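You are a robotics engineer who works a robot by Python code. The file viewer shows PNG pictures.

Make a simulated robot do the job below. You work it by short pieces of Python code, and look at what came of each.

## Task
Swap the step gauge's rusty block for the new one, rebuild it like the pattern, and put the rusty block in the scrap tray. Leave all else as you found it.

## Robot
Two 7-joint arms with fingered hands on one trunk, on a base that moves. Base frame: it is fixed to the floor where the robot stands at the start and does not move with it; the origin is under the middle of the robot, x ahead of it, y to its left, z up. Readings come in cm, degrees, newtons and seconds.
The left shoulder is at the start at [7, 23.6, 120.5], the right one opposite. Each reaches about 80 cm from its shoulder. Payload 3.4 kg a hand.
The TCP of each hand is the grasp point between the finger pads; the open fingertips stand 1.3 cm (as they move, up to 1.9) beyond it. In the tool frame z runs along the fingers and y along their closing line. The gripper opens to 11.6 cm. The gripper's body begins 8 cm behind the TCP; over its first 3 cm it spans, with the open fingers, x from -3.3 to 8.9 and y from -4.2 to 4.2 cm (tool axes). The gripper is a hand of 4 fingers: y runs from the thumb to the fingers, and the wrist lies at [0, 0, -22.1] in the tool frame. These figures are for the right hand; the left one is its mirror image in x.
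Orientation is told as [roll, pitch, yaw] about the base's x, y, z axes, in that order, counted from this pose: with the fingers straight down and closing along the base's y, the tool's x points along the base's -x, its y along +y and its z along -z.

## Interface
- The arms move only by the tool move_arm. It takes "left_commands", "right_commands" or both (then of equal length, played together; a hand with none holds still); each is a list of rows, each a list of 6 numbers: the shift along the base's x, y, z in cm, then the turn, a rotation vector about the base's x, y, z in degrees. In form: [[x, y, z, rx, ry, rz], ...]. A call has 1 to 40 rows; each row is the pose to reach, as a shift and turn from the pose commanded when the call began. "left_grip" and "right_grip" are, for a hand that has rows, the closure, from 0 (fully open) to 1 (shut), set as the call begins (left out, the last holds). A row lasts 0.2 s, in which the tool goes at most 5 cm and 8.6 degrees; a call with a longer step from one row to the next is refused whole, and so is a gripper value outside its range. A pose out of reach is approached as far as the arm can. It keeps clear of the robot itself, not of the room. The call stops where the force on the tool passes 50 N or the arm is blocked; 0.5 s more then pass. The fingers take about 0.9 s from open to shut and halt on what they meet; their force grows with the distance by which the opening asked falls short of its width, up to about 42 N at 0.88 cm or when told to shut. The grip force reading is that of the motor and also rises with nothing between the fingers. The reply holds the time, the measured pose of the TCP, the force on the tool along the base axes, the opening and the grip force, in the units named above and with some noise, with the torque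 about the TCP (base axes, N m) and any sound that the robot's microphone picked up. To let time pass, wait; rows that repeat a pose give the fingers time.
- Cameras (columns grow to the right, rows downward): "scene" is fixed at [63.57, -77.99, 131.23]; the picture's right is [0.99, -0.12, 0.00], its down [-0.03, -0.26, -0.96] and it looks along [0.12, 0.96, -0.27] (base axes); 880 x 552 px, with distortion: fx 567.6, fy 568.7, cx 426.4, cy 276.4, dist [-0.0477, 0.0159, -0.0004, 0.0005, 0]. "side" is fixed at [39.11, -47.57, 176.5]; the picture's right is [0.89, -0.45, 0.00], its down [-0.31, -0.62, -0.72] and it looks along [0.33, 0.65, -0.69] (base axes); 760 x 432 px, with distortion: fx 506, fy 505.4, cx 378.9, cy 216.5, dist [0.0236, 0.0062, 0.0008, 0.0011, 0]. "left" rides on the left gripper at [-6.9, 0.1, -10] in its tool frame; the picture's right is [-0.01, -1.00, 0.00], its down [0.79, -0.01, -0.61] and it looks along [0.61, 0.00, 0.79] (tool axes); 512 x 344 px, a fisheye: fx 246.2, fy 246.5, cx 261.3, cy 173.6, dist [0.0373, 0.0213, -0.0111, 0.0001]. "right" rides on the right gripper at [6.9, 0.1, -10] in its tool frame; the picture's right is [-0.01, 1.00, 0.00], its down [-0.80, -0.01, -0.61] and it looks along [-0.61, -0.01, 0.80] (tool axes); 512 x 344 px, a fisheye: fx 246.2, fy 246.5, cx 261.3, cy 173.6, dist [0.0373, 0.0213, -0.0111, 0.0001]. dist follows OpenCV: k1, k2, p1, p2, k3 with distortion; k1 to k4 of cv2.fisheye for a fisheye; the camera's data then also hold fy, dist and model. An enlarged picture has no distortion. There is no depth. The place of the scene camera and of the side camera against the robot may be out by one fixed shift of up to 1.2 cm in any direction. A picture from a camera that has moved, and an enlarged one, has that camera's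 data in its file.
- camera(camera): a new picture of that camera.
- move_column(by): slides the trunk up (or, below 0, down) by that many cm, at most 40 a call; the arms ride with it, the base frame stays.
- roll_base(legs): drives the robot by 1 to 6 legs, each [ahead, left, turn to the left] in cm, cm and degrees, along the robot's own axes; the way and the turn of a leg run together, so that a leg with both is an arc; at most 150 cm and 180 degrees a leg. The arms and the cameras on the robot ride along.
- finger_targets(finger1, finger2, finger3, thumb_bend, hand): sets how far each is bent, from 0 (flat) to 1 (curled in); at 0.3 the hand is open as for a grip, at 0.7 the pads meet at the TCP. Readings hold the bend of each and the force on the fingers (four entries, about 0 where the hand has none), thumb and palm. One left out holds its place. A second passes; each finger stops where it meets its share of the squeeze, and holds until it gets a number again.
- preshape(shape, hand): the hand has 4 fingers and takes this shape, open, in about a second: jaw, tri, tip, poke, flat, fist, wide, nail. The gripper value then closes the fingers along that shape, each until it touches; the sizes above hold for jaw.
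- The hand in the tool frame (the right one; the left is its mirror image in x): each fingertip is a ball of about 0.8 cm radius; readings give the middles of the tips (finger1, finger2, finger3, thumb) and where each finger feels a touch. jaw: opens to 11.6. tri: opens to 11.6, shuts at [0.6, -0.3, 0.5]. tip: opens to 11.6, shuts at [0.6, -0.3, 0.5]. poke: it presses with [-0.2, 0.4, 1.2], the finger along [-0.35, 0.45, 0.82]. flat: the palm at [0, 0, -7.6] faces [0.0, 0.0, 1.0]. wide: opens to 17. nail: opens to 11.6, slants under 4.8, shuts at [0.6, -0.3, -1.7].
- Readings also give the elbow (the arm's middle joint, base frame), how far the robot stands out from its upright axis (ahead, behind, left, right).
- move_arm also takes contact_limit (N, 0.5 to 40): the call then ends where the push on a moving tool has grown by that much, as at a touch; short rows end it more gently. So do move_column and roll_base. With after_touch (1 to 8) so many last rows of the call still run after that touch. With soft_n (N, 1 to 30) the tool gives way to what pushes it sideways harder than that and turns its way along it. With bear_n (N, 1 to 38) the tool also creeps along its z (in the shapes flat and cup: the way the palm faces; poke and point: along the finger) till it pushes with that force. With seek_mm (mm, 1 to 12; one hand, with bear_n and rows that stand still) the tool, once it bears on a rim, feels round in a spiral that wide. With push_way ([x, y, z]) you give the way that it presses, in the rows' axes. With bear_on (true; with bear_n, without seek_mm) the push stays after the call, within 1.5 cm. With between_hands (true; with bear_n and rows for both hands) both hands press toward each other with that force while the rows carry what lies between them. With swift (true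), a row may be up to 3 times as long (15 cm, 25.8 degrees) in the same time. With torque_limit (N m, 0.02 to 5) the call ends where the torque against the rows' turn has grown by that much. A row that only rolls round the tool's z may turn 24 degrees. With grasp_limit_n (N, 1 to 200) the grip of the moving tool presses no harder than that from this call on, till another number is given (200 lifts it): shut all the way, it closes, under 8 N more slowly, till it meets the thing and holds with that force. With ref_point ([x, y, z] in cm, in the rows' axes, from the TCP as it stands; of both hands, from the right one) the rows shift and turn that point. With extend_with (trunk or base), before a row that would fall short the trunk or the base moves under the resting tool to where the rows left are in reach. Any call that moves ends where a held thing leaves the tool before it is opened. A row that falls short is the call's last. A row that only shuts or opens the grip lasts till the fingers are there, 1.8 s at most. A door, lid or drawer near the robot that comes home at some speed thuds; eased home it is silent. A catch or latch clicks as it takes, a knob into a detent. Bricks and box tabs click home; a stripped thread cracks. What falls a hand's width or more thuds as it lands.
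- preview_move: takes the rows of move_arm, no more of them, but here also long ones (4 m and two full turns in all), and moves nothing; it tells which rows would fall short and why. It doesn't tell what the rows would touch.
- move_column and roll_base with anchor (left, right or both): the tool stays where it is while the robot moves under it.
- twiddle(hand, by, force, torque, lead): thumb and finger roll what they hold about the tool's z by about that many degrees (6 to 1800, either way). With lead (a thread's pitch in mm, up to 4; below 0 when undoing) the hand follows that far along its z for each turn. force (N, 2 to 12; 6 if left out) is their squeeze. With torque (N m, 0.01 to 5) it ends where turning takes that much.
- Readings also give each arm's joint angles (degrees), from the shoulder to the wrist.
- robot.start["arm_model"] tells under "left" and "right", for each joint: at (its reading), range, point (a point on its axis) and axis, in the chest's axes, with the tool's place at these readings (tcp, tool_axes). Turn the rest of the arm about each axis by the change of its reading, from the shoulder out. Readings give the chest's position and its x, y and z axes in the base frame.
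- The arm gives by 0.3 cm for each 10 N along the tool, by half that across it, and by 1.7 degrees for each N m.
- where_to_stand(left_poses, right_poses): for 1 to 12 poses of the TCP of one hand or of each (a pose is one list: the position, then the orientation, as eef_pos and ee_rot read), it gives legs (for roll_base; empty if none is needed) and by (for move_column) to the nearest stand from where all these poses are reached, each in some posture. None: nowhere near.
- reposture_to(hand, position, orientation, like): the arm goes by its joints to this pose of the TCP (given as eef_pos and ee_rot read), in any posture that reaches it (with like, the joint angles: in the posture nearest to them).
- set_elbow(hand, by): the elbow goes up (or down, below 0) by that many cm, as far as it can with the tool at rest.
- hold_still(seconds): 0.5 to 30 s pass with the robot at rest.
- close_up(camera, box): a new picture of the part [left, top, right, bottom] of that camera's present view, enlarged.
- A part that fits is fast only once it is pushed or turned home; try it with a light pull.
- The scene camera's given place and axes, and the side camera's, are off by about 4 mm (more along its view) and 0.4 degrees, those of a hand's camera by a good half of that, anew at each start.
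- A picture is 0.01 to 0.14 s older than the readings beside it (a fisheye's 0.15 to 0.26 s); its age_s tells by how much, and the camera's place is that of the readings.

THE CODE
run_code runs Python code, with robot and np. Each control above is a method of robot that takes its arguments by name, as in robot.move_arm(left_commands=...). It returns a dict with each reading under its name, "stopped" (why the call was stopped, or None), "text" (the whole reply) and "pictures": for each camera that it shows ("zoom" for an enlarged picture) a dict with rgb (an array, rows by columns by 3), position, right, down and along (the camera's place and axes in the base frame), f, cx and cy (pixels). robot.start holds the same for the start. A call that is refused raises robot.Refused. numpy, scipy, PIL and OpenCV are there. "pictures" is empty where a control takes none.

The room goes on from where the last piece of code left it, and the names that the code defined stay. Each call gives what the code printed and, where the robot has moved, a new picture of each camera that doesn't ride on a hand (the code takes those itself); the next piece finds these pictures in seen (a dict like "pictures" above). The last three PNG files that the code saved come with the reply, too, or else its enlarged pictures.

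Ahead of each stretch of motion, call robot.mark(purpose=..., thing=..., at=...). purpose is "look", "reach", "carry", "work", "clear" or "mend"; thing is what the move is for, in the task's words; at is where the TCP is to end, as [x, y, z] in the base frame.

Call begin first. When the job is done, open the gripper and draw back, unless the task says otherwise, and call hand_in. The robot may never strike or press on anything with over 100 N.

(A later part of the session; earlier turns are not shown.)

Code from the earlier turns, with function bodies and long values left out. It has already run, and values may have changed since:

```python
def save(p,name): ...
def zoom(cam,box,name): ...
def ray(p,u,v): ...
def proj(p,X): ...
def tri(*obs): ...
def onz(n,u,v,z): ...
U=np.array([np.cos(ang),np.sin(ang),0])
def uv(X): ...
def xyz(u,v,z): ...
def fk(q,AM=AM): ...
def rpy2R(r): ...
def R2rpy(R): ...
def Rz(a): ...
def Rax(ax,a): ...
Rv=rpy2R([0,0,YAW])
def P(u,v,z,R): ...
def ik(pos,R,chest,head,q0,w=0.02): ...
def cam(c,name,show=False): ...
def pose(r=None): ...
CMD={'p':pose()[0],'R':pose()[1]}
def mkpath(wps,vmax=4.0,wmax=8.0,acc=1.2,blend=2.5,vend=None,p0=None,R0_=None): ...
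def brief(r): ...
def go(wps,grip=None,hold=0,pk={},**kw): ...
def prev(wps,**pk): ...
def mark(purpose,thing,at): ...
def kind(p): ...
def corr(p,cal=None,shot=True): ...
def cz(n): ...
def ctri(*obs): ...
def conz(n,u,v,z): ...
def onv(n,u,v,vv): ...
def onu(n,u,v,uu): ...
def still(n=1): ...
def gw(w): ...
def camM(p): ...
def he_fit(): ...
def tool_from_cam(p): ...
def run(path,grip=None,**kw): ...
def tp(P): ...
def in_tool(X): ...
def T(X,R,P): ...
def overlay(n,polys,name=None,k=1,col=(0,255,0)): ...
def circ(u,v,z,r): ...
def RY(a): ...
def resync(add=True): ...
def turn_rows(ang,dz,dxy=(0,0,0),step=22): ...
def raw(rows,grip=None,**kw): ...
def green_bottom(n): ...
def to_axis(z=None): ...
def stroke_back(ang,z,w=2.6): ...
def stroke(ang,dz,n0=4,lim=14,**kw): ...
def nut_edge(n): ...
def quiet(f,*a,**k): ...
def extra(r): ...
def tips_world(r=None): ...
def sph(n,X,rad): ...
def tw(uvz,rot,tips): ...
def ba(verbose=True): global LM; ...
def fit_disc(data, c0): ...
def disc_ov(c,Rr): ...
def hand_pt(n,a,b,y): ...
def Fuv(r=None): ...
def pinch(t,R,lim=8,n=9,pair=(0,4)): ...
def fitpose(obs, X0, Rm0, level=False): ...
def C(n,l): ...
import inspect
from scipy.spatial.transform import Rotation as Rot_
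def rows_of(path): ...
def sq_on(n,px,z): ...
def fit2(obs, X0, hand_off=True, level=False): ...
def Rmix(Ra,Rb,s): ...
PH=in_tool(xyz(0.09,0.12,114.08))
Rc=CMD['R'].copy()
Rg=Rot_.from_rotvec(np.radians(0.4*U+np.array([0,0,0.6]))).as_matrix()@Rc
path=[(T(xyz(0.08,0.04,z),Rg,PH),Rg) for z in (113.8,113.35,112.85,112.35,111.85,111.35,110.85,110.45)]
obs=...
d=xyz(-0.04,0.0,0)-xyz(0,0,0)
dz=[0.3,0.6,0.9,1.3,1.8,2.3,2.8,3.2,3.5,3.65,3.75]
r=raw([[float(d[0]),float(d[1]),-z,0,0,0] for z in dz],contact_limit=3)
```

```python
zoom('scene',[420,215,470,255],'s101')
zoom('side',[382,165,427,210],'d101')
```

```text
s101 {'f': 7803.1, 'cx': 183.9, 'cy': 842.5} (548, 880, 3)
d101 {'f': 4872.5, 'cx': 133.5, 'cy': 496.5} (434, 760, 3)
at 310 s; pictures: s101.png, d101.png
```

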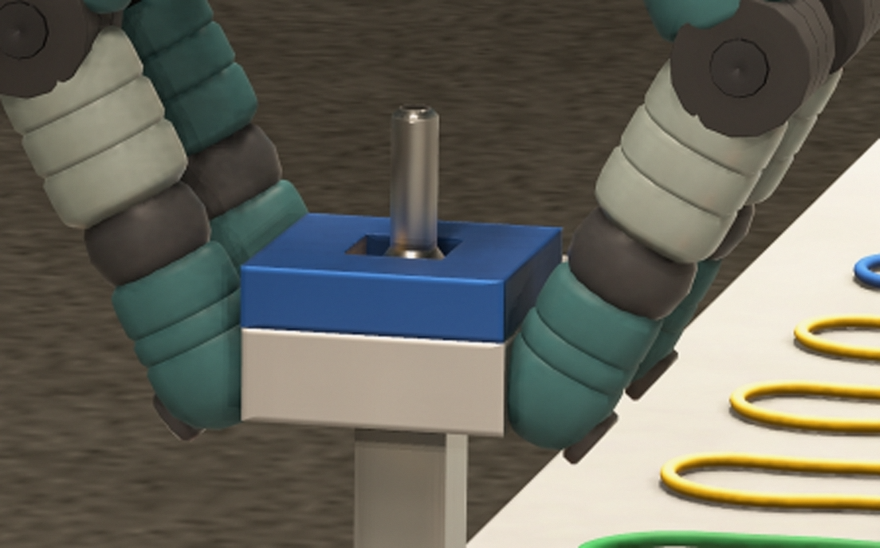

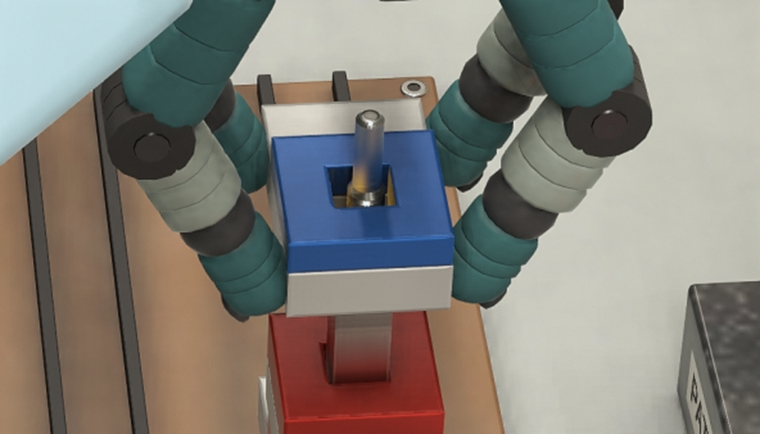

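```python
obs=[('s101',(-1.7,-1.7,0),(242,420)),('s101',(1.7,-1.7,0),(503,437)),('s101',(-1.7,-1.7,2.0),(241,265)),('s101',(1.7,-1.7,2.0),(504,280)),('s101',(1.7,1.7,2.0),(562,228)),('s101',(-1.7,1.7,2.0),(308,213)),
     ('d101',(-1.7,-1.7,0),(288,316)),('d101',(1.7,-1.7,0),(450,308)),('d101',(-1.7,3.7,1.2),(262,105)),('d101',(1.7,3.7,1.2),(421,99)),('d101',(-1.7,1.7,2.0),(271,138)),('d101',(1.7,1.7,2.0),(433,130)),('d101',(-1.7,-1.7,2.0),(287,242)),('d101',(1.7,-1.7,2.0),(454,234))]
x=fit2(obs,[0,0,110.4])
# the post's own faces, and the red spacer that is on it
print('post front face',onv('s101',355,470,-0.6),onv('s101',445,470,-0.6))
print('post in side',conz('d101',331,383,106.67),conz('d101',391,380,106.67))
print('red',conz('d101',269,315,106.67),conz('d101',425,309,106.67),conz('d101',285,419,106.67),conz('d101',443,413,106.67))
```

```text
origin [ -0.07  -0.08 109.71] rot uvw [ 0.1 -0.3 -0.1] hand off [0. 0. 0.] rms 0.015
post front face [ -0.57  -0.6  108.87] [  0.61  -0.6  108.94]
post in side [ -0.6   -0.56 106.67] [  0.69  -0.57 106.67]
red [ -1.69   1.7  106.67] [  1.69   1.65 106.67] [ -1.7   -1.61 106.67] [  1.65  -1.67 106.67]
at 310 s; pictures: none, as the robot has not moved
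```

```python
d=xyz(0.09,0.09,0)-xyz(0,0,0)
dz=[0.0,0.15,0.4,0.75,1.2,1.7,2.2,2.6,2.85,3.0,3.1]
r=raw([[float(d[0]),float(d[1]),-z,0,0,0] for z in dz],contact_limit=3.5)
print(r['stopped'],tp(PH),Fuv())
zoom('scene',[420,235,470,275],'s102')
```

```text
t 312.3 stop: None | uvz [  0.07   0.97 107.79] rot [-0.1, 0.3, -111.6] F [-0.5, -0.3, 0.4] T [-0.03, 0.01, 0.01] w 2.95 gf 8.0
   tips [[1.9, 2.18, 0.53], [-1.9, 2.19, 0.55], [-1.95, -2.23, 0.51], [1.82, -2.29, 0.29]] ff [7.5, 7.9, 7.0, 0.0, 7.2, 0.1] q [98.0, 19.6, -99.6, 85.2, 98.3, -83.4, 64.7]
   > right_touch: [[1.9, 1.72, 0.6], [-1.9, 1.63, 0.43], [-1.88, -1.74, 0.57], [1.9, -1.68, 0.44]]
   > right joints allow a turn about the tool's z of: [110.0, -230.0]
   tcp [  0.05   0.96 107.76]
None [ -0.13   0.08 106.7 ] [-0.35 -0.47  0.4 ]
s102 {'f': 7786.4, 'cx': 184.5, 'cy': 567.1} (548, 880, 3)
at 312 s; pictures: scene, side, s102.png
```

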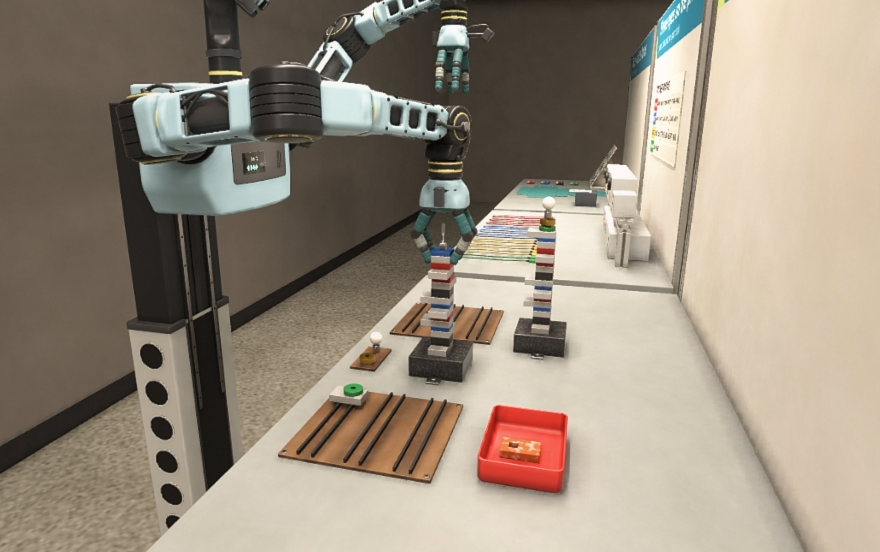

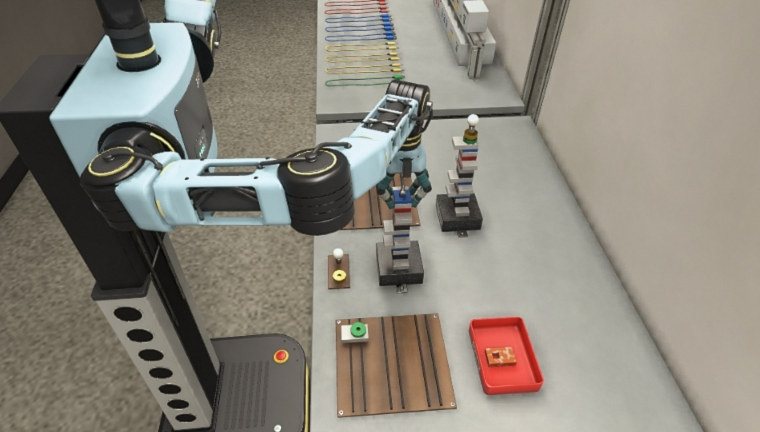

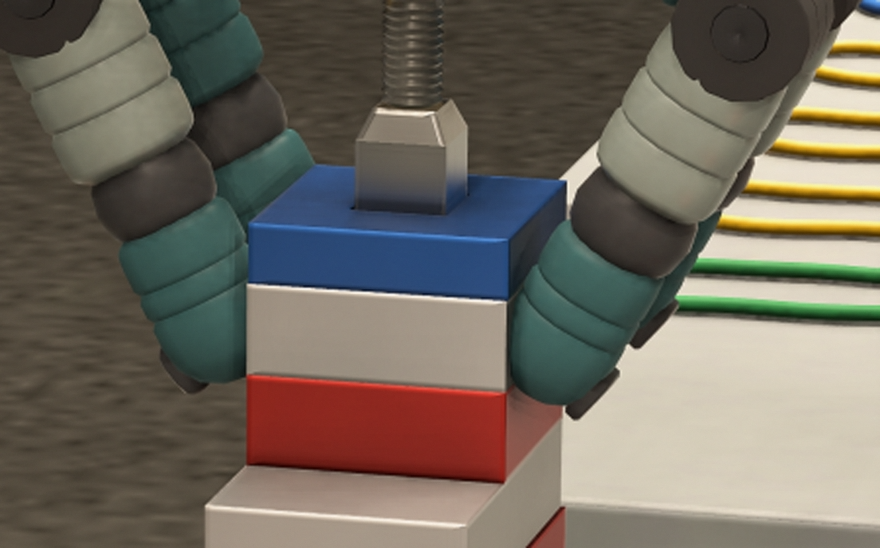

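```python
p0=CMD['p'].copy(); Rc=CMD['R'].copy()
RA=Rot_.from_rotvec([0,0,np.radians(-0.5)]).as_matrix()@Rv
pA=xyz(-11.02,-18.1,88.35)
q1=xyz(0,-5.5,111.5)
mark('clear','block with the blue spacer',q1)
r=raw([[0]*6]*2+rows_of(mkpath([(p0+np.array([0,0,2.8]),Rc),(q1,Rc)],vmax=3.2,blend=1.5)),grip=gw(4.6))
if r['stopped'] is None:
    mark('reach','top block with the green washer',pA)
    wps=[(xyz(-5,-13,106),Rmix(Rc,RA,0.45)),(pA+np.array([0,0,8.0]),RA),(pA+np.array([0,0,2.3]),RA)]
    r=run(mkpath(wps,vmax=4.0,blend=2.5))
    zoom('right',[185,65,335,235],'r103')
    zoom('scene',[315,365,385,420],'s103')
    zoom('scene',[405,230,480,300],'s103b')
```

```text
t 314.9 stop: None | uvz [  0.    -5.4  111.41] rot [-0.1, 0.5, -111.7] F [0.7, -0.5, 0.1] T [0.0, -0.03, 0.01] w 4.46 gf 0.1
   tips [[1.9, 3.05, 0.49], [-1.86, 3.12, 0.54], [-1.89, -3.15, 0.54], [1.88, -3.09, 0.49]] ff [0.1, 0.1, 0.0, 0.0, 0.1, 0.0] q [102.2, 31.4, -98.4, 92.4, 100.5, -87.2, 60.2]
   > right joints allow a turn about the tool's z of: [110.0, -230.0]
   tcp [ -0.03  -5.43 111.46]
t 319.2 stop: None | uvz [-11.08 -18.02  90.63] rot [0.2, -0.1, -22.3] F [-0.3, 0.0, 0.7] T [-0.01, 0.03, 0.03] w 4.46 gf 0.1
   tips [[1.9, 3.05, 0.49], [-1.86, 3.12, 0.54], [-1.89, -3.15, 0.54], [1.88, -3.09, 0.49]] ff [0.1, 0.0, 0.0, 0.0, 0.1, 0.0] q [82.9, 58.6, -115.1, 116.7, 71.3, -64.2, -25.9]
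   > right joints allow a turn about the tool's z of: [200.0, -150.0]
   tcp [-11.09 -18.07  90.58] err uvz [-0.07  0.03 -0.07] rot err [ 0.23 -0.09  0.3 ]
r103 {'f': 689.1, 'cx': 260.0, 'cy': 331.6} (512, 512, 3)
s103 {'f': 5611.5, 'cx': 1199.1, 'cy': -876.0} (548, 880, 3)
s103b {'f': 4456.2, 'cx': 313.6, 'cy': 363.5} (548, 880, 3)
at 319 s; pictures: scene, side, r103.png, s103.png, s103b.png
```

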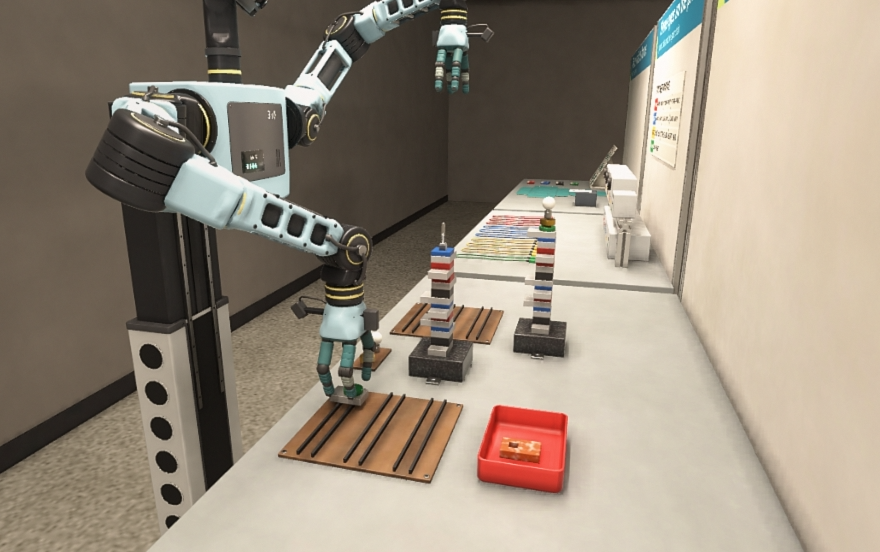

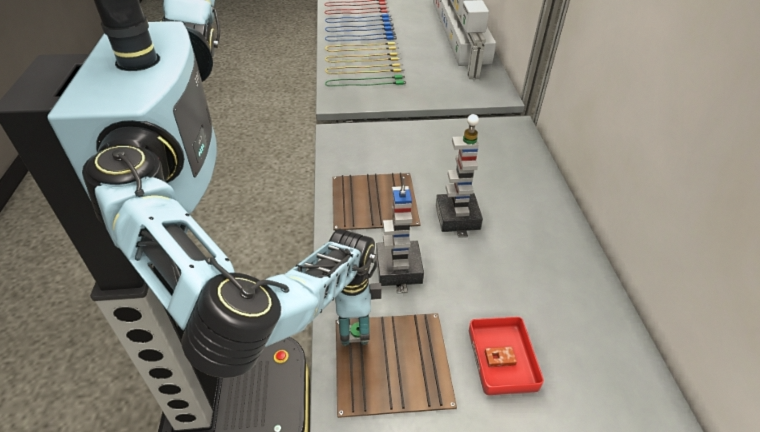

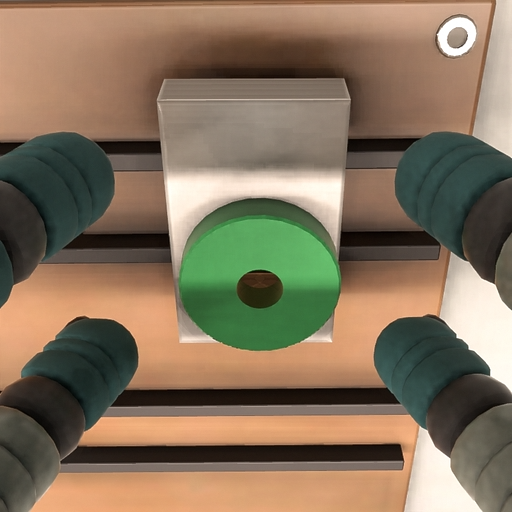

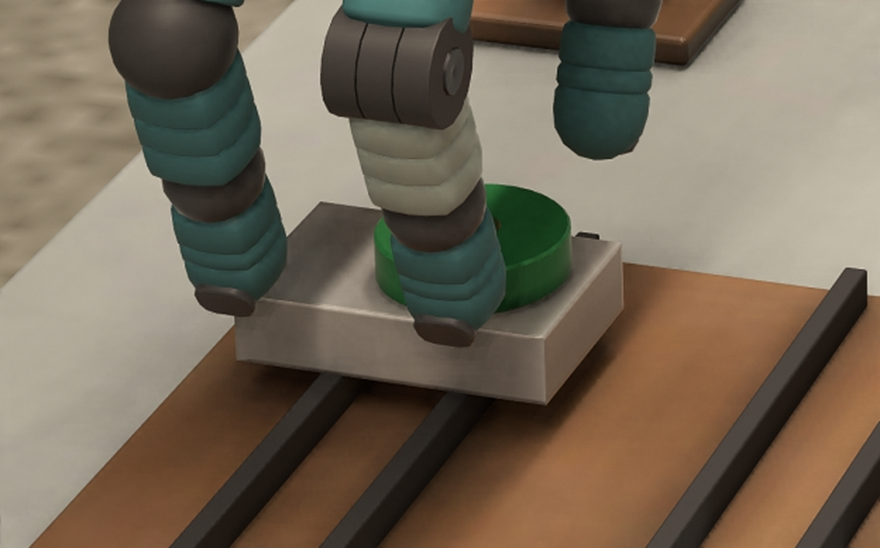

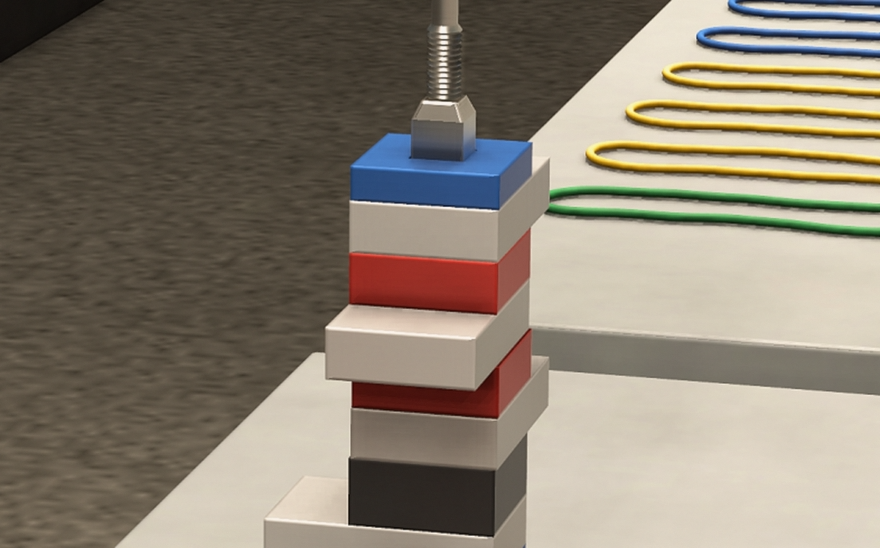

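```python
print('nails',onv('s103',224,299,-21.75),onv('s103',444,330,-21.75))
print('rails',conz('s103',258,450,87.17),conz('s103',388,470,87.17))
for z in (88.37,88.5): print(sq_on('r103',[(159,100),(351,99),(332,342),(179,342)],z))
print('washer',conz('r103',260,289,89.3))
```

```text
nails [-13.   -21.75  89.38] [ -9.27 -21.75  89.37]
rails [-12.24 -22.37  87.17] [-10.02 -22.4   87.17]
(array([-11.  , -18.17,  88.37]), array([3.42, 5.5 , 3.46, 5.48]), np.float64(89.33380002981687))
(array([-11.075, -18.165,  88.5  ]), array([3.38, 5.45, 3.42, 5.43]), np.float64(89.32596310201548))
washer [-10.31 -18.08  89.3 ]
at 319 s; pictures: none, as the robot has not moved
```

```python
print(conz('s103',183,547,87.17),conz('s103',333,547,87.17))
pA=xyz(-11.03,-18.14,88.38)
p1=CMD['p'].copy()
r=run([(p1+(pA-p1)*s,RA) for s in (0.3,0.62,0.88,1.0)],contact_limit=3)
print(Fuv())
zoom('scene',[315,365,385,420],'s104')
```

```text
[-12.1  -25.41  87.17] [ -9.9  -24.8   87.17]
t 320.6 stop: None | uvz [-10.93 -18.28  88.34] rot [-0.2, 0.1, -22.8] F [-0.7, 1.3, 0.9] T [-0.03, 0.07, 0.0] w 4.46 gf 0.0
   tips [[1.9, 3.05, 0.49], [-1.86, 3.12, 0.54], [-1.89, -3.15, 0.54], [1.88, -3.09, 0.49]] ff [0.3, 0.0, 0.3, 0.1, 0.0, 0.1] q [80.2, 56.8, -115.7, 113.5, 69.4, -61.9, -25.5]
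   > right joints allow a turn about the tool's z of: [200.0, -150.0]
   tcp [-10.98 -18.34  88.4 ] err uvz [ 0.05 -0.2   0.02] rot err [-0.24  0.11 -0.16]
[-1.14  0.94  0.9 ]
s104 {'f': 5611.5, 'cx': 1199.1, 'cy': -876.0} (548, 880, 3)
at 321 s; pictures: scene, side, s104.png
```

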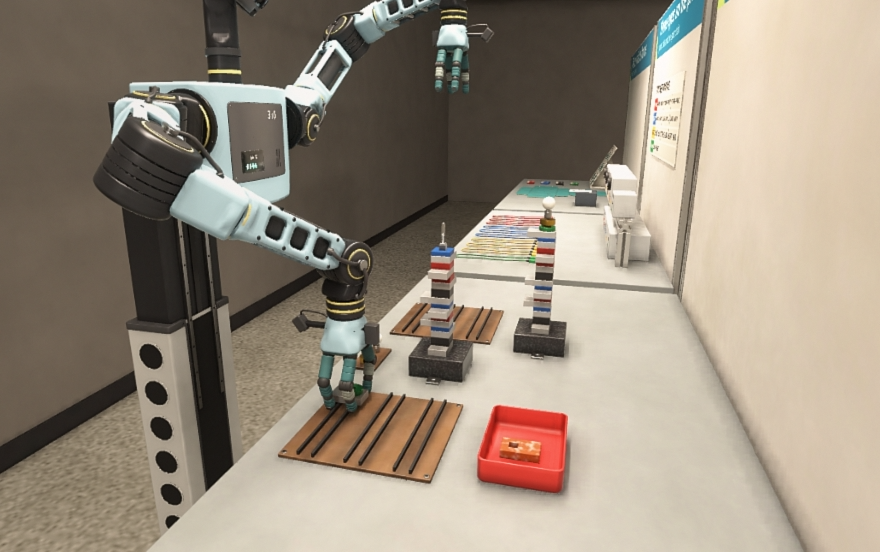

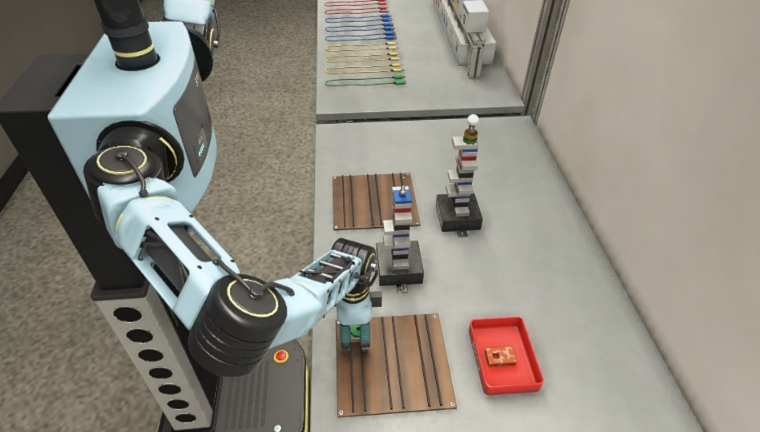

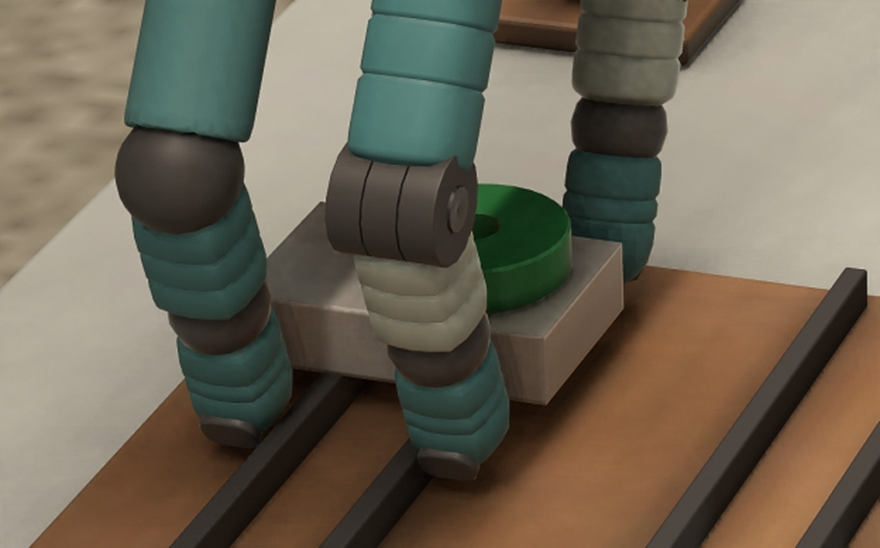

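```python
RA2=Rot_.from_rotvec([0,0,np.radians(-0.1)]).as_matrix()@Rv
t=xyz(-10.99,-18.18,88.42)
r=run([(t,RA2)]*7,grip=1.0,grasp_limit_n=8)
print(Fuv())
zoom('right',[185,65,335,235],'r105')
zoom('scene',[315,365,385,420],'s105')
```

```text
t 322.0 stop: None | uvz [-11.01 -18.09  88.46] rot [-0.2, 0.1, -22.2] F [-0.5, -0.1, 0.5] T [0.03, -0.04, -0.01] w 2.81 gf 8.1
   tips [[1.89, 2.39, 0.49], [-1.88, 2.33, 0.49], [-1.85, -2.16, 0.57], [1.94, -2.11, 0.41]] ff [8.3, 7.8, 7.1, 0.0, 8.4, 0.1] q [80.0, 56.3, -115.6, 113.3, 69.5, -61.9, -25.8]
   > right_mean force: [-0.47, -0.01, 0.77]
   > right_touch: [[1.76, 1.93, 0.56], [-1.81, 1.76, 0.46], [-1.93, -1.7, 0.57], [1.92, -1.47, 0.55]]
   > right joints allow a turn about the tool's z of: [200.0, -150.0]
   tcp [-10.98 -18.07  88.35] err uvz [ 0.01  0.11 -0.07] rot err [-0.22  0.12  0.04]
[-0.43 -0.19  0.77]
r105 {'f': 689.1, 'cx': 260.0, 'cy': 331.6} (512, 512, 3)
s105 {'f': 5611.5, 'cx': 1199.1, 'cy': -876.0} (548, 880, 3)
at 322 s; pictures: scene, side, r105.png, s105.png
```

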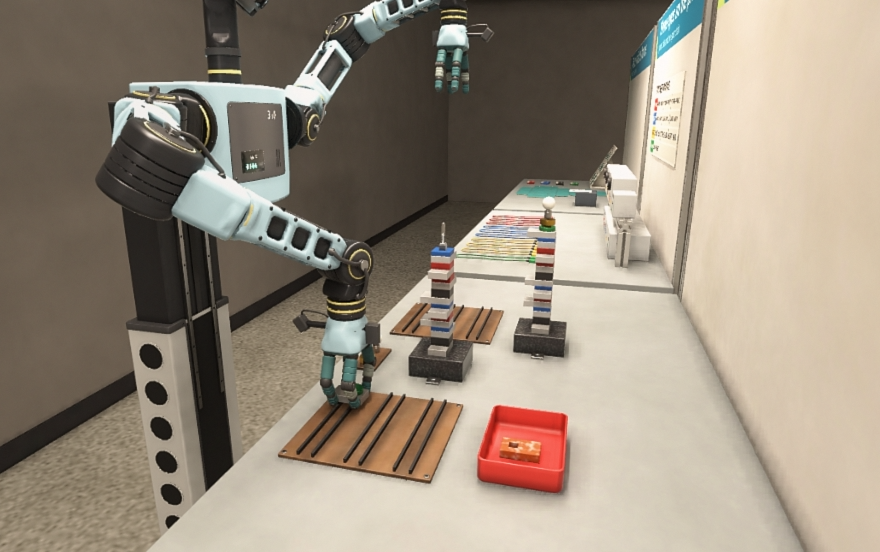

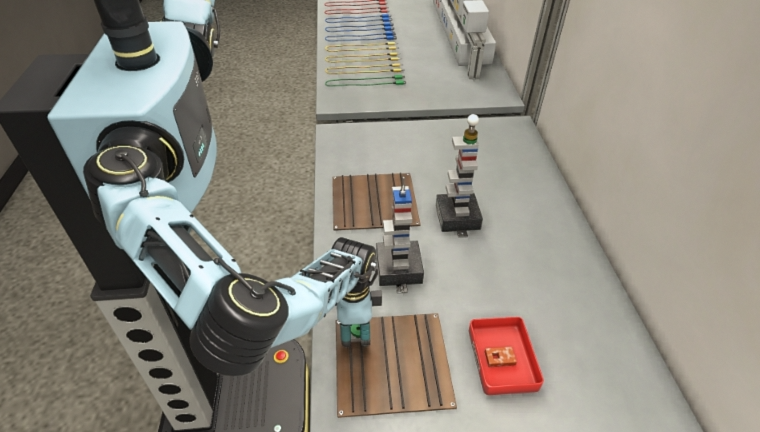

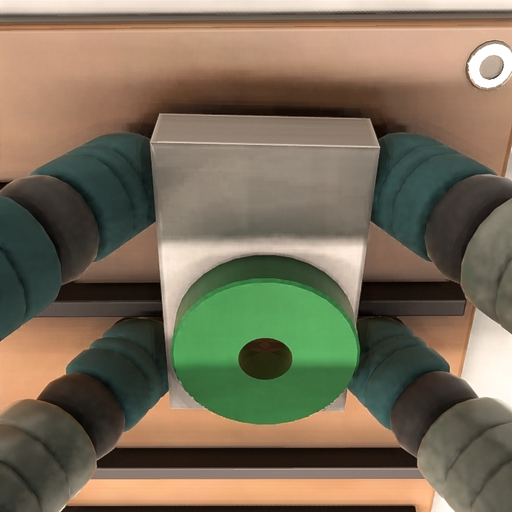

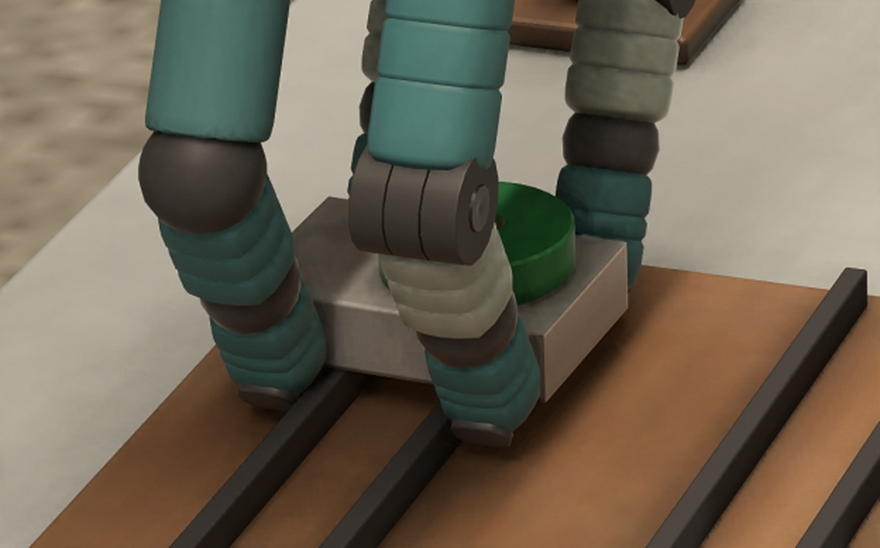

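```python
c,s,y=sq_on('r105',[(151,143),(380,147),(344,409),(171,408)],88.48)
print(c,s,y,'washer',conz('r105',265,359,89.28))
PH=in_tool(xyz(-10.07,-18.0,87.22)); PW=in_tool(xyz(-10.36,-17.88,88.42))
Rc=CMD['R'].copy(); p1=CMD['p'].copy(); Rg=Rc.copy()
print('PH',PH,'PW',PW)
mark('carry','top block with the green washer',T(xyz(0,0,108.67),Rg,PH))
wps=[(p1+np.array([0,0,5.0]),Rc),(T(xyz(-5.0,-8.0,114.8),Rg,PH),Rg),(T(xyz(-2.2,-3.5,115.6),Rg,PH),Rg),(T(xyz(0.05,-0.15,115.4),Rg,PH),Rg),(T(xyz(0.1,-0.1,113.9),Rg,PH),Rg)]
path=mkpath(wps,vmax=3.0,blend=2.5,acc=0.7)
for p,R in path: print(uv(p+R@PH),end=' ')
r=run(path)
print(tp(PH))
zoom('scene',[415,190,475,240],'s106')
zoom('side',[380,145,430,200],'d106')
zoom('right',[205,95,315,225],'r106')
```

```text
[-11.045 -17.98   88.48 ] [3.42 5.36 3.4  5.4 ] 88.82400546998205 washer [-10.26 -17.91  89.28]
PH [-0.915  0.074  1.129] PW [-0.622  0.189 -0.071]
[-10.07 -18.    87.81] [-10.07 -18.    89.06] [-10.04 -17.94  90.93] [ -9.79 -17.44  93.33] [ -9.24 -16.35  95.94] [ -8.66 -15.21  98.52] [ -8.07 -14.06 101.11] [ -7.49 -12.92 103.69] [ -6.91 -11.77 106.28] [ -6.33 -10.63 108.86] [ -5.75  -9.48 111.45] [ -5.09  -8.22 113.83] [ -3.93  -6.29 115.09] [ -2.42  -3.88 115.47] [ -1.08  -1.83 115.5 ] [ -0.11  -0.4  115.31] [  0.08  -0.12 114.43] [  0.1  -0.1 113.9] t 326.6 stop: None | uvz [ -0.78  -0.25 115.05] rot [-0.3, 0.1, -22.2] F [1.0, 0.1, -2.9] T [-0.03, 0.0, 0.01] w 2.77 gf 8.2
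   tips [[1.89, 2.39, 0.49], [-1.88, 2.33, 0.49], [-1.85, -2.16, 0.57], [1.86, -2.07, 0.49]] ff [7.2, 8.2, 7.3, 0.1, 7.9, 0.1] q [104.1, 21.9, -94.9, 86.9, 102.9, -91.3, -24.7]
   > right_touch: [[1.9, 1.89, 0.49], [-1.85, 1.74, 0.46], [-1.9, -1.69, 0.51], [1.93, -1.47, 0.5]]
   > right joints allow a turn about the tool's z of: [200.0, -140.0]
   tcp [ -0.77  -0.24 115.08] err uvz [ 0.04 -0.07  0.05] rot err [-0.05  0.01 -0.08]
[  0.14  -0.17 113.95]
s106 {'f': 6215.8, 'cx': 236.0, 'cy': 945.8} (548, 880, 3)
d106 {'f': 3994.2, 'cx': 173.8, 'cy': 564.9} (434, 760, 3)
r106 {'f': 933.9, 'cx': 261.2, 'cy': 311.5} (512, 512, 3)
at 327 s; pictures: scene, side, s106.png, d106.png, r106.png
```

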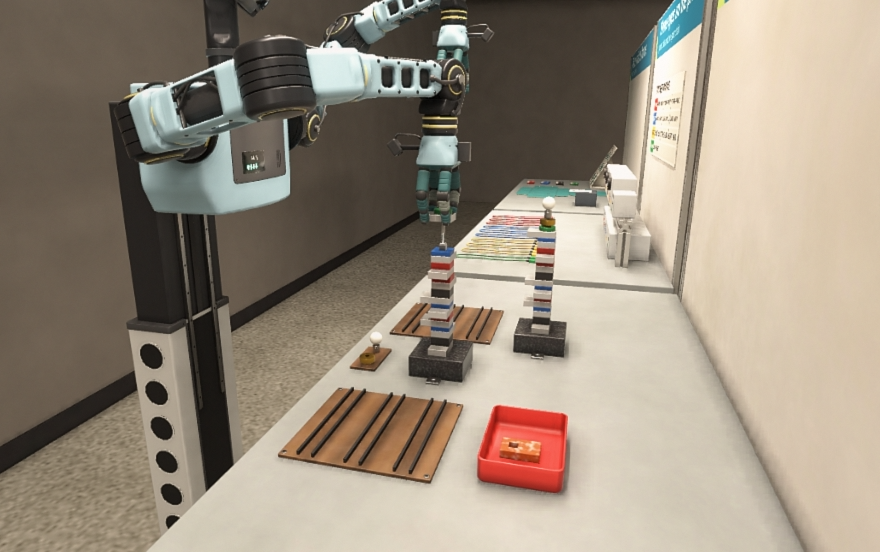

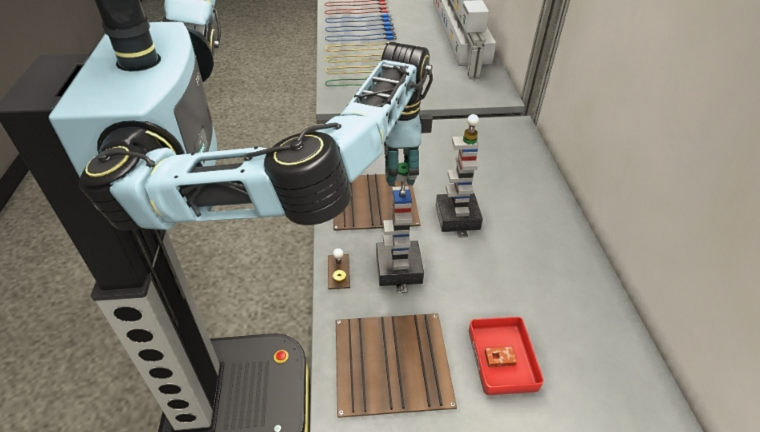

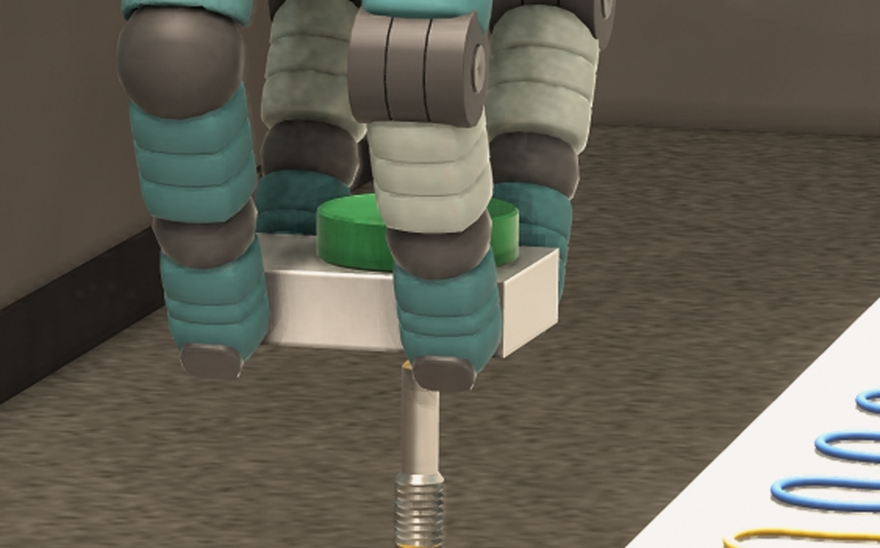

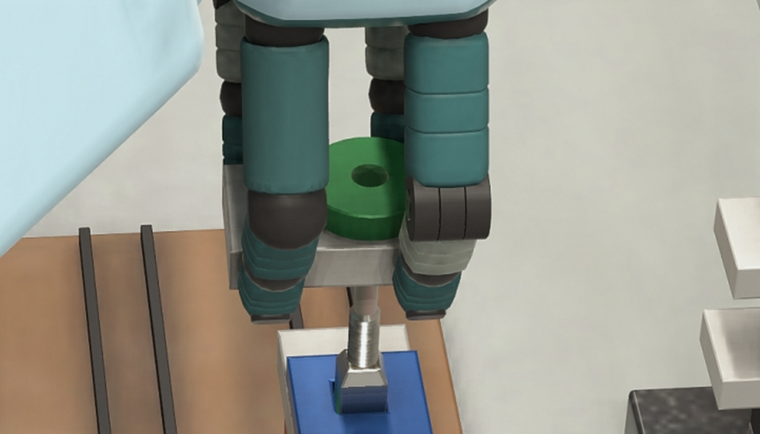

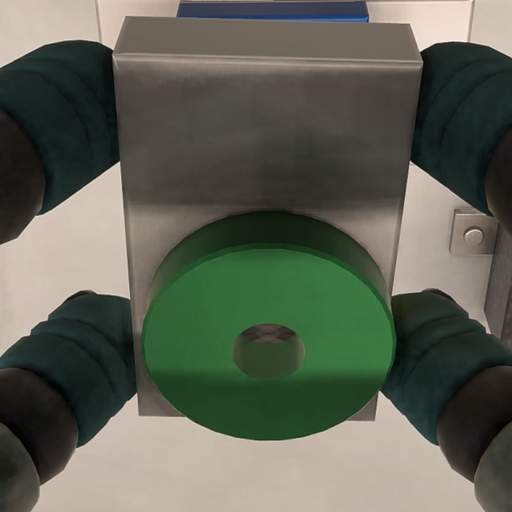

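```python
obs=[('s106',(1.7,-1.7,0),(504,358)),('s106',(1.7,-1.7,1.2),(503,283)),('s106',(1.7,1.7,1.2),(558,249)),('s106',(1.7,1.7,0),(557,322)),
     ('d106',(-3.7,1.7,1.2),(222,165)),('d106',(-3.7,-1.7,1.2),(229,254)),('d106',(-3.7,-1.7,0),(231,289)),
     ('r106',(-3.7,-1.7,1.2),(113,54)),('r106',(-3.7,1.7,1.2),(422,62)),('r106',(1.7,1.7,1.2),(375,421)),('r106',(1.7,-1.7,1.2),(139,416)),('r106',(-3.7,-1.7,0),(125,16)),('r106',(-3.7,1.7,0),(410,23))]
x=fit2(obs,[0,0,114])
zt=x[2]+2.0
print('washer side',conz('d106',369,176,zt),'scene',onv('s106',418,210,-0.05),'hand',conz('r106',269,351,zt+x[8])-x[6:9])
```

```text
origin [  0.16  -0.16 113.94] rot uvw [ 0.1 -0.2 -2. ] hand off [-0.02 -0.04  0.26] rms 0.016
washer side [ -0.04  -0.05 115.94] scene [ -0.04  -0.05 115.91] hand [ -0.056  -0.043 115.941]
at 327 s; pictures: none, as the robot has not moved
```

```python
PH=in_tool(xyz(0.16,-0.16,113.94)); Rc=CMD['R'].copy()
Rg=Rot_.from_rotvec(np.radians(np.array([0,0,1.8]))).as_matrix()@Rc
pts=[((0.18,-0.14,113.65),0.3),((0.18,-0.14,113.2),0.6),((0.18,-0.14,112.7),1),((0.18,-0.14,112.3),1),((0.17,-0.13,111.95),1),((0.08,-0.06,111.65),1),((-0.02,0.02,111.35),1),((-0.04,0.04,111.0),1)]
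path=[(T(xyz(*q),Rmix(Rc,Rg,s),PH),Rmix(Rc,Rg,s)) for q,s in pts]
r=run(path,contact_limit=3)
print(r['stopped'],tp(PH),Fuv())
zoom('scene',[415,207,470,252],'s107')
zoom('side',[382,160,427,205],'d107')
zoom('right',[205,95,315,225],'r107')
```

```text
t 328.7 stop: None | uvz [ -0.95  -0.03 112.23] rot [-0.2, 0.0, -20.3] F [-0.6, 0.2, -2.4] T [-0.02, 0.0, 0.0] w 2.77 gf 7.7
   tips [[1.89, 2.39, 0.49], [-1.88, 2.33, 0.49], [-1.85, -2.16, 0.57], [1.86, -2.07, 0.49]] ff [7.3, 8.1, 7.4, 0.1, 7.9, 0.0] q [101.3, 22.3, -95.9, 88.5, 100.4, -88.7, -25.5]
   > right_touch: [[1.92, 1.91, 0.46], [-1.82, 1.66, 0.53], [-1.82, -1.68, 0.51], [1.98, -1.55, 0.56]]
   > right joints allow a turn about the tool's z of: [200.0, -140.0]
   tcp [ -0.95  -0.09 112.23] err uvz [ 0.02 -0.02  0.09] rot err [ 0.13 -0.09  0.1 ]
None [ -0.02   0.02 111.09] [-0.63 -0.04 -2.4 ]
s107 {'f': 6926.3, 'cx': 243.0, 'cy': 846.0} (548, 880, 3)
d107 {'f': 4881.1, 'cx': 133.1, 'cy': 545.2} (434, 760, 3)
r107 {'f': 933.9, 'cx': 261.2, 'cy': 311.5} (512, 512, 3)
at 329 s; pictures: scene, side, s107.png, d107.png, r107.png
```

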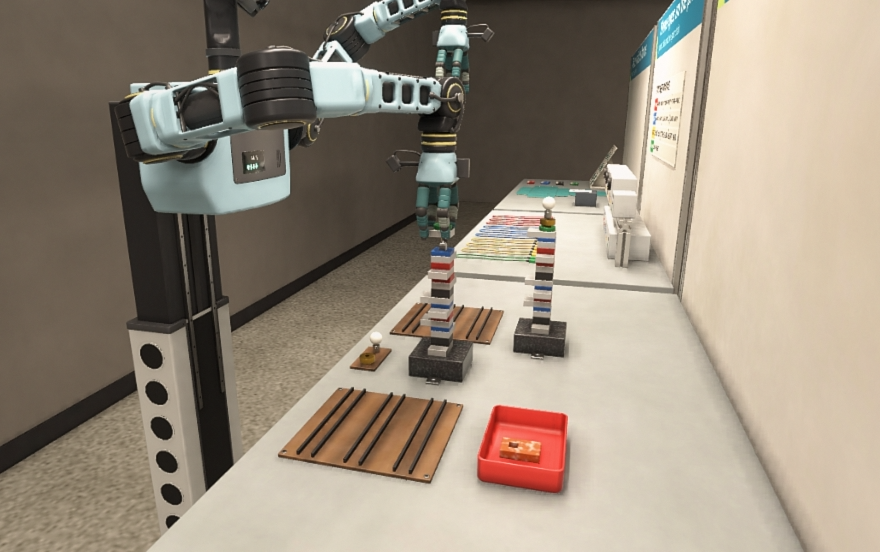

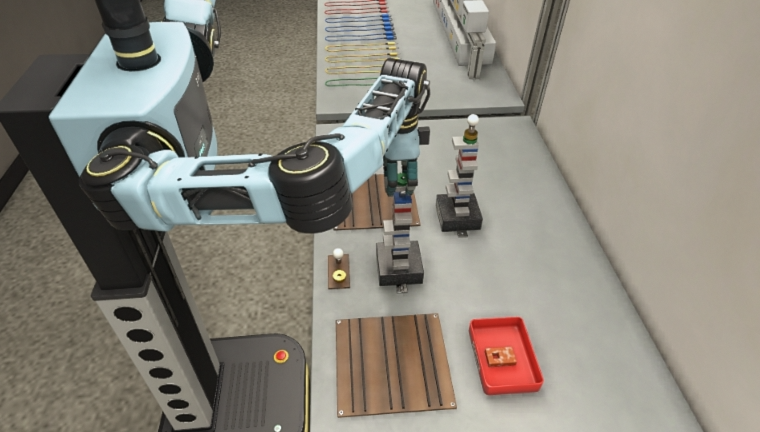

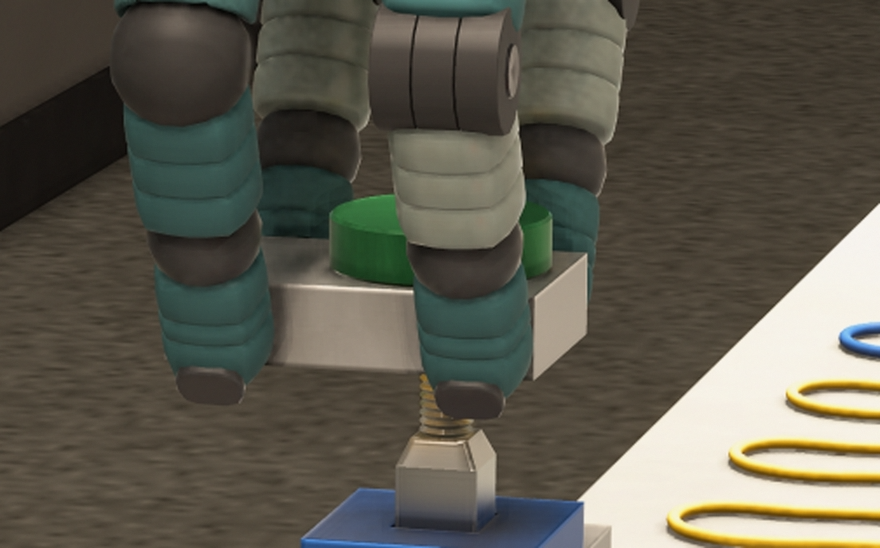

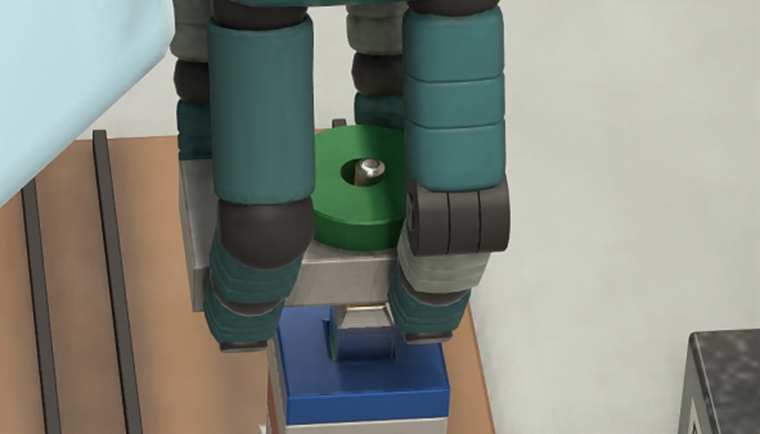

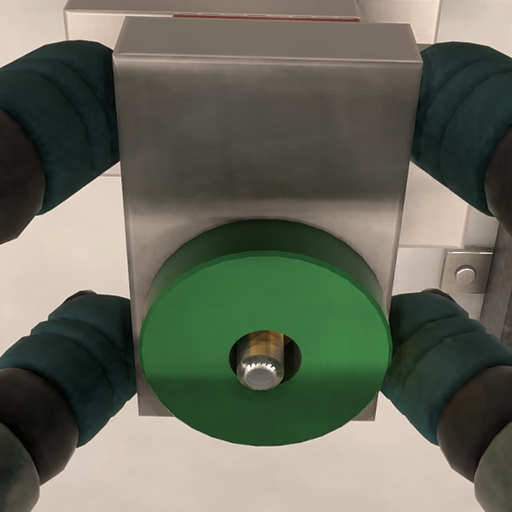

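```python
obs=[('s107',(1.7,-1.7,0),(534,380)),('s107',(1.7,-1.7,1.2),(534,294)),('s107',(1.7,1.7,1.2),(588,254)),('s107',(1.7,1.7,0),(587,334)),
     ('d107',(-3.7,1.7,1.2),(179,160)),('d107',(-3.7,-1.7,1.2),(191,270)),('d107',(-3.7,-1.7,0),(193,311)),
     ('r107',(-3.7,-1.7,1.2),(113,54)),('r107',(-3.7,1.7,1.2),(422,62)),('r107',(1.7,1.7,1.2),(375,421)),('r107',(1.7,-1.7,1.2),(139,416)),('r107',(-3.7,-1.7,0),(125,16)),('r107',(-3.7,1.7,0),(410,23))]
x=fit2(obs,[0,0,111])
zt=x[2]+2.0
print('washer',conz('r107',265,358,zt+x[8])-x[6:9],'stud',conz('r107',260,377,113.46+x[8])-x[6:9])
```

```text
origin [ -0.01   0.05 111.19] rot uvw [-0.  -0.7 -0.3] hand off [-0.03 -0.14  0.13] rms 0.017
washer [ -0.123   0.117 113.19 ] stud [ -0.043   0.047 113.46 ]
at 329 s; pictures: none, as the robot has not moved
```

```python
d=xyz(0.02,-0.02,0)-xyz(0,0,0)
dz=[0.3,0.6,0.9,1.2,1.5,1.8,2.1,2.3,2.42,2.5]
r=raw([[float(d[0]),float(d[1]),-z,0,0,0] for z in dz],contact_limit=4)
print(r['stopped'],tp(PH),Fuv())
zoom('scene',[415,215,470,260],'s108')
zoom('right',[205,95,315,225],'r108')
```

```text
t 331.1 stop: None | uvz [ -0.64  -0.19 109.72] rot [-0.1, -0.1, -20.3] F [0.8, -1.0, 0.5] T [0.0, 0.04, 0.0] w 2.77 gf 8.1
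   tips [[1.89, 2.39, 0.49], [-1.88, 2.33, 0.49], [-1.85, -2.16, 0.57], [1.86, -2.07, 0.49]] ff [7.1, 8.6, 7.8, 0.0, 8.3, 0.0] q [99.9, 22.3, -98.4, 89.0, 99.1, -85.5, -25.4]
   > right_touch: [[1.93, 1.88, 0.52], [-1.83, 1.75, 0.48], [-1.87, -1.71, 0.39], [1.84, -1.48, 0.5]]
   > right joints allow a turn about the tool's z of: [200.0, -140.0]
   tcp [ -0.81  -0.11 109.71]
None [  0.12   0.   108.57] [ 1.12 -0.63  0.5 ]
s108 {'f': 6926.3, 'cx': 243.0, 'cy': 747.8} (548, 880, 3)
r108 {'f': 933.9, 'cx': 261.2, 'cy': 311.5} (512, 512, 3)
at 331 s; pictures: scene, side, s108.png, r108.png
```

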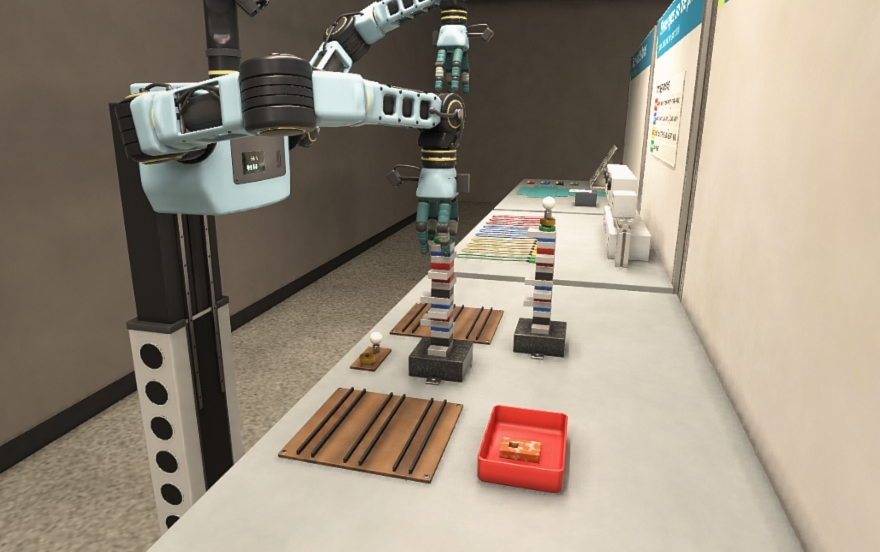

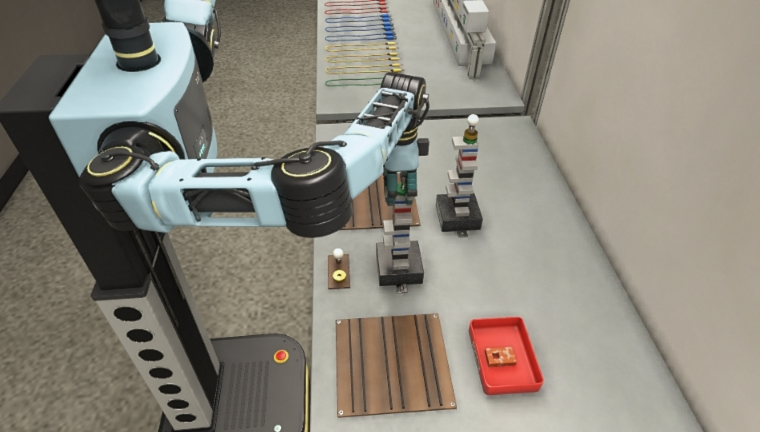

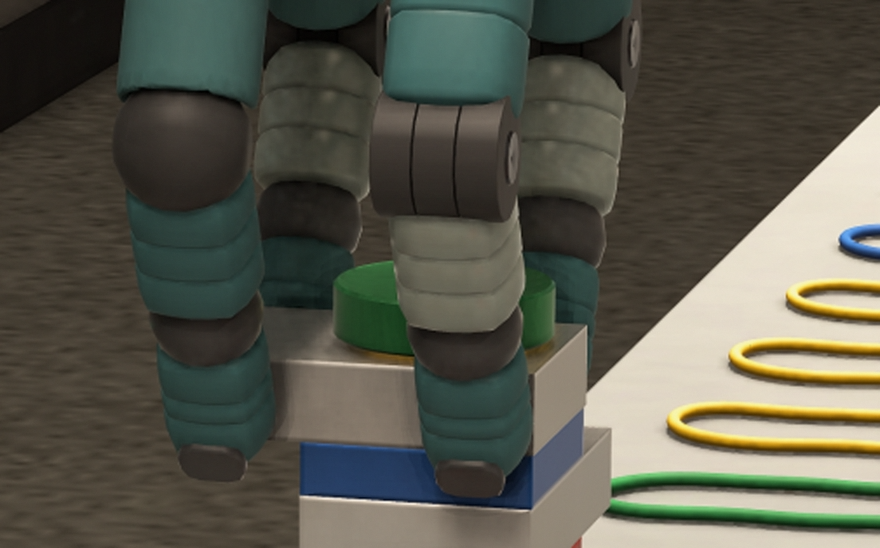

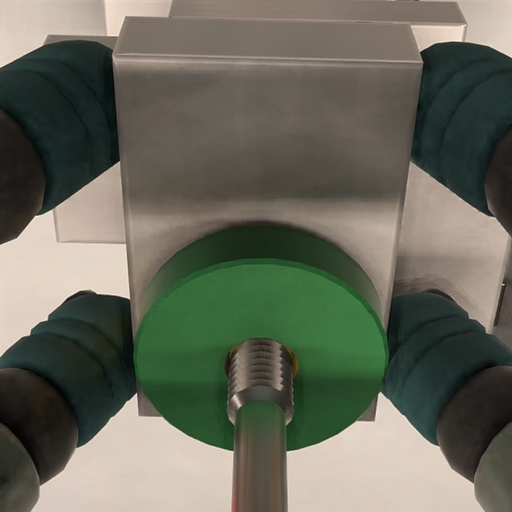

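```python
zoom('scene',[345,325,400,375],'s109')
zoom('side',[320,243,360,293],'d109')
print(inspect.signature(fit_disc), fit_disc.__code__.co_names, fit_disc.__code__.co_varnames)
```

```text
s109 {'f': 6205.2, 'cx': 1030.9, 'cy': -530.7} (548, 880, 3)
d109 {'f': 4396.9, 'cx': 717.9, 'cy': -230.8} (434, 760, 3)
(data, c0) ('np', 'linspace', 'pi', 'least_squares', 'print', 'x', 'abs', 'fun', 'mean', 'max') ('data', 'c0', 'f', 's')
at 331 s; pictures: s109.png, d109.png
```

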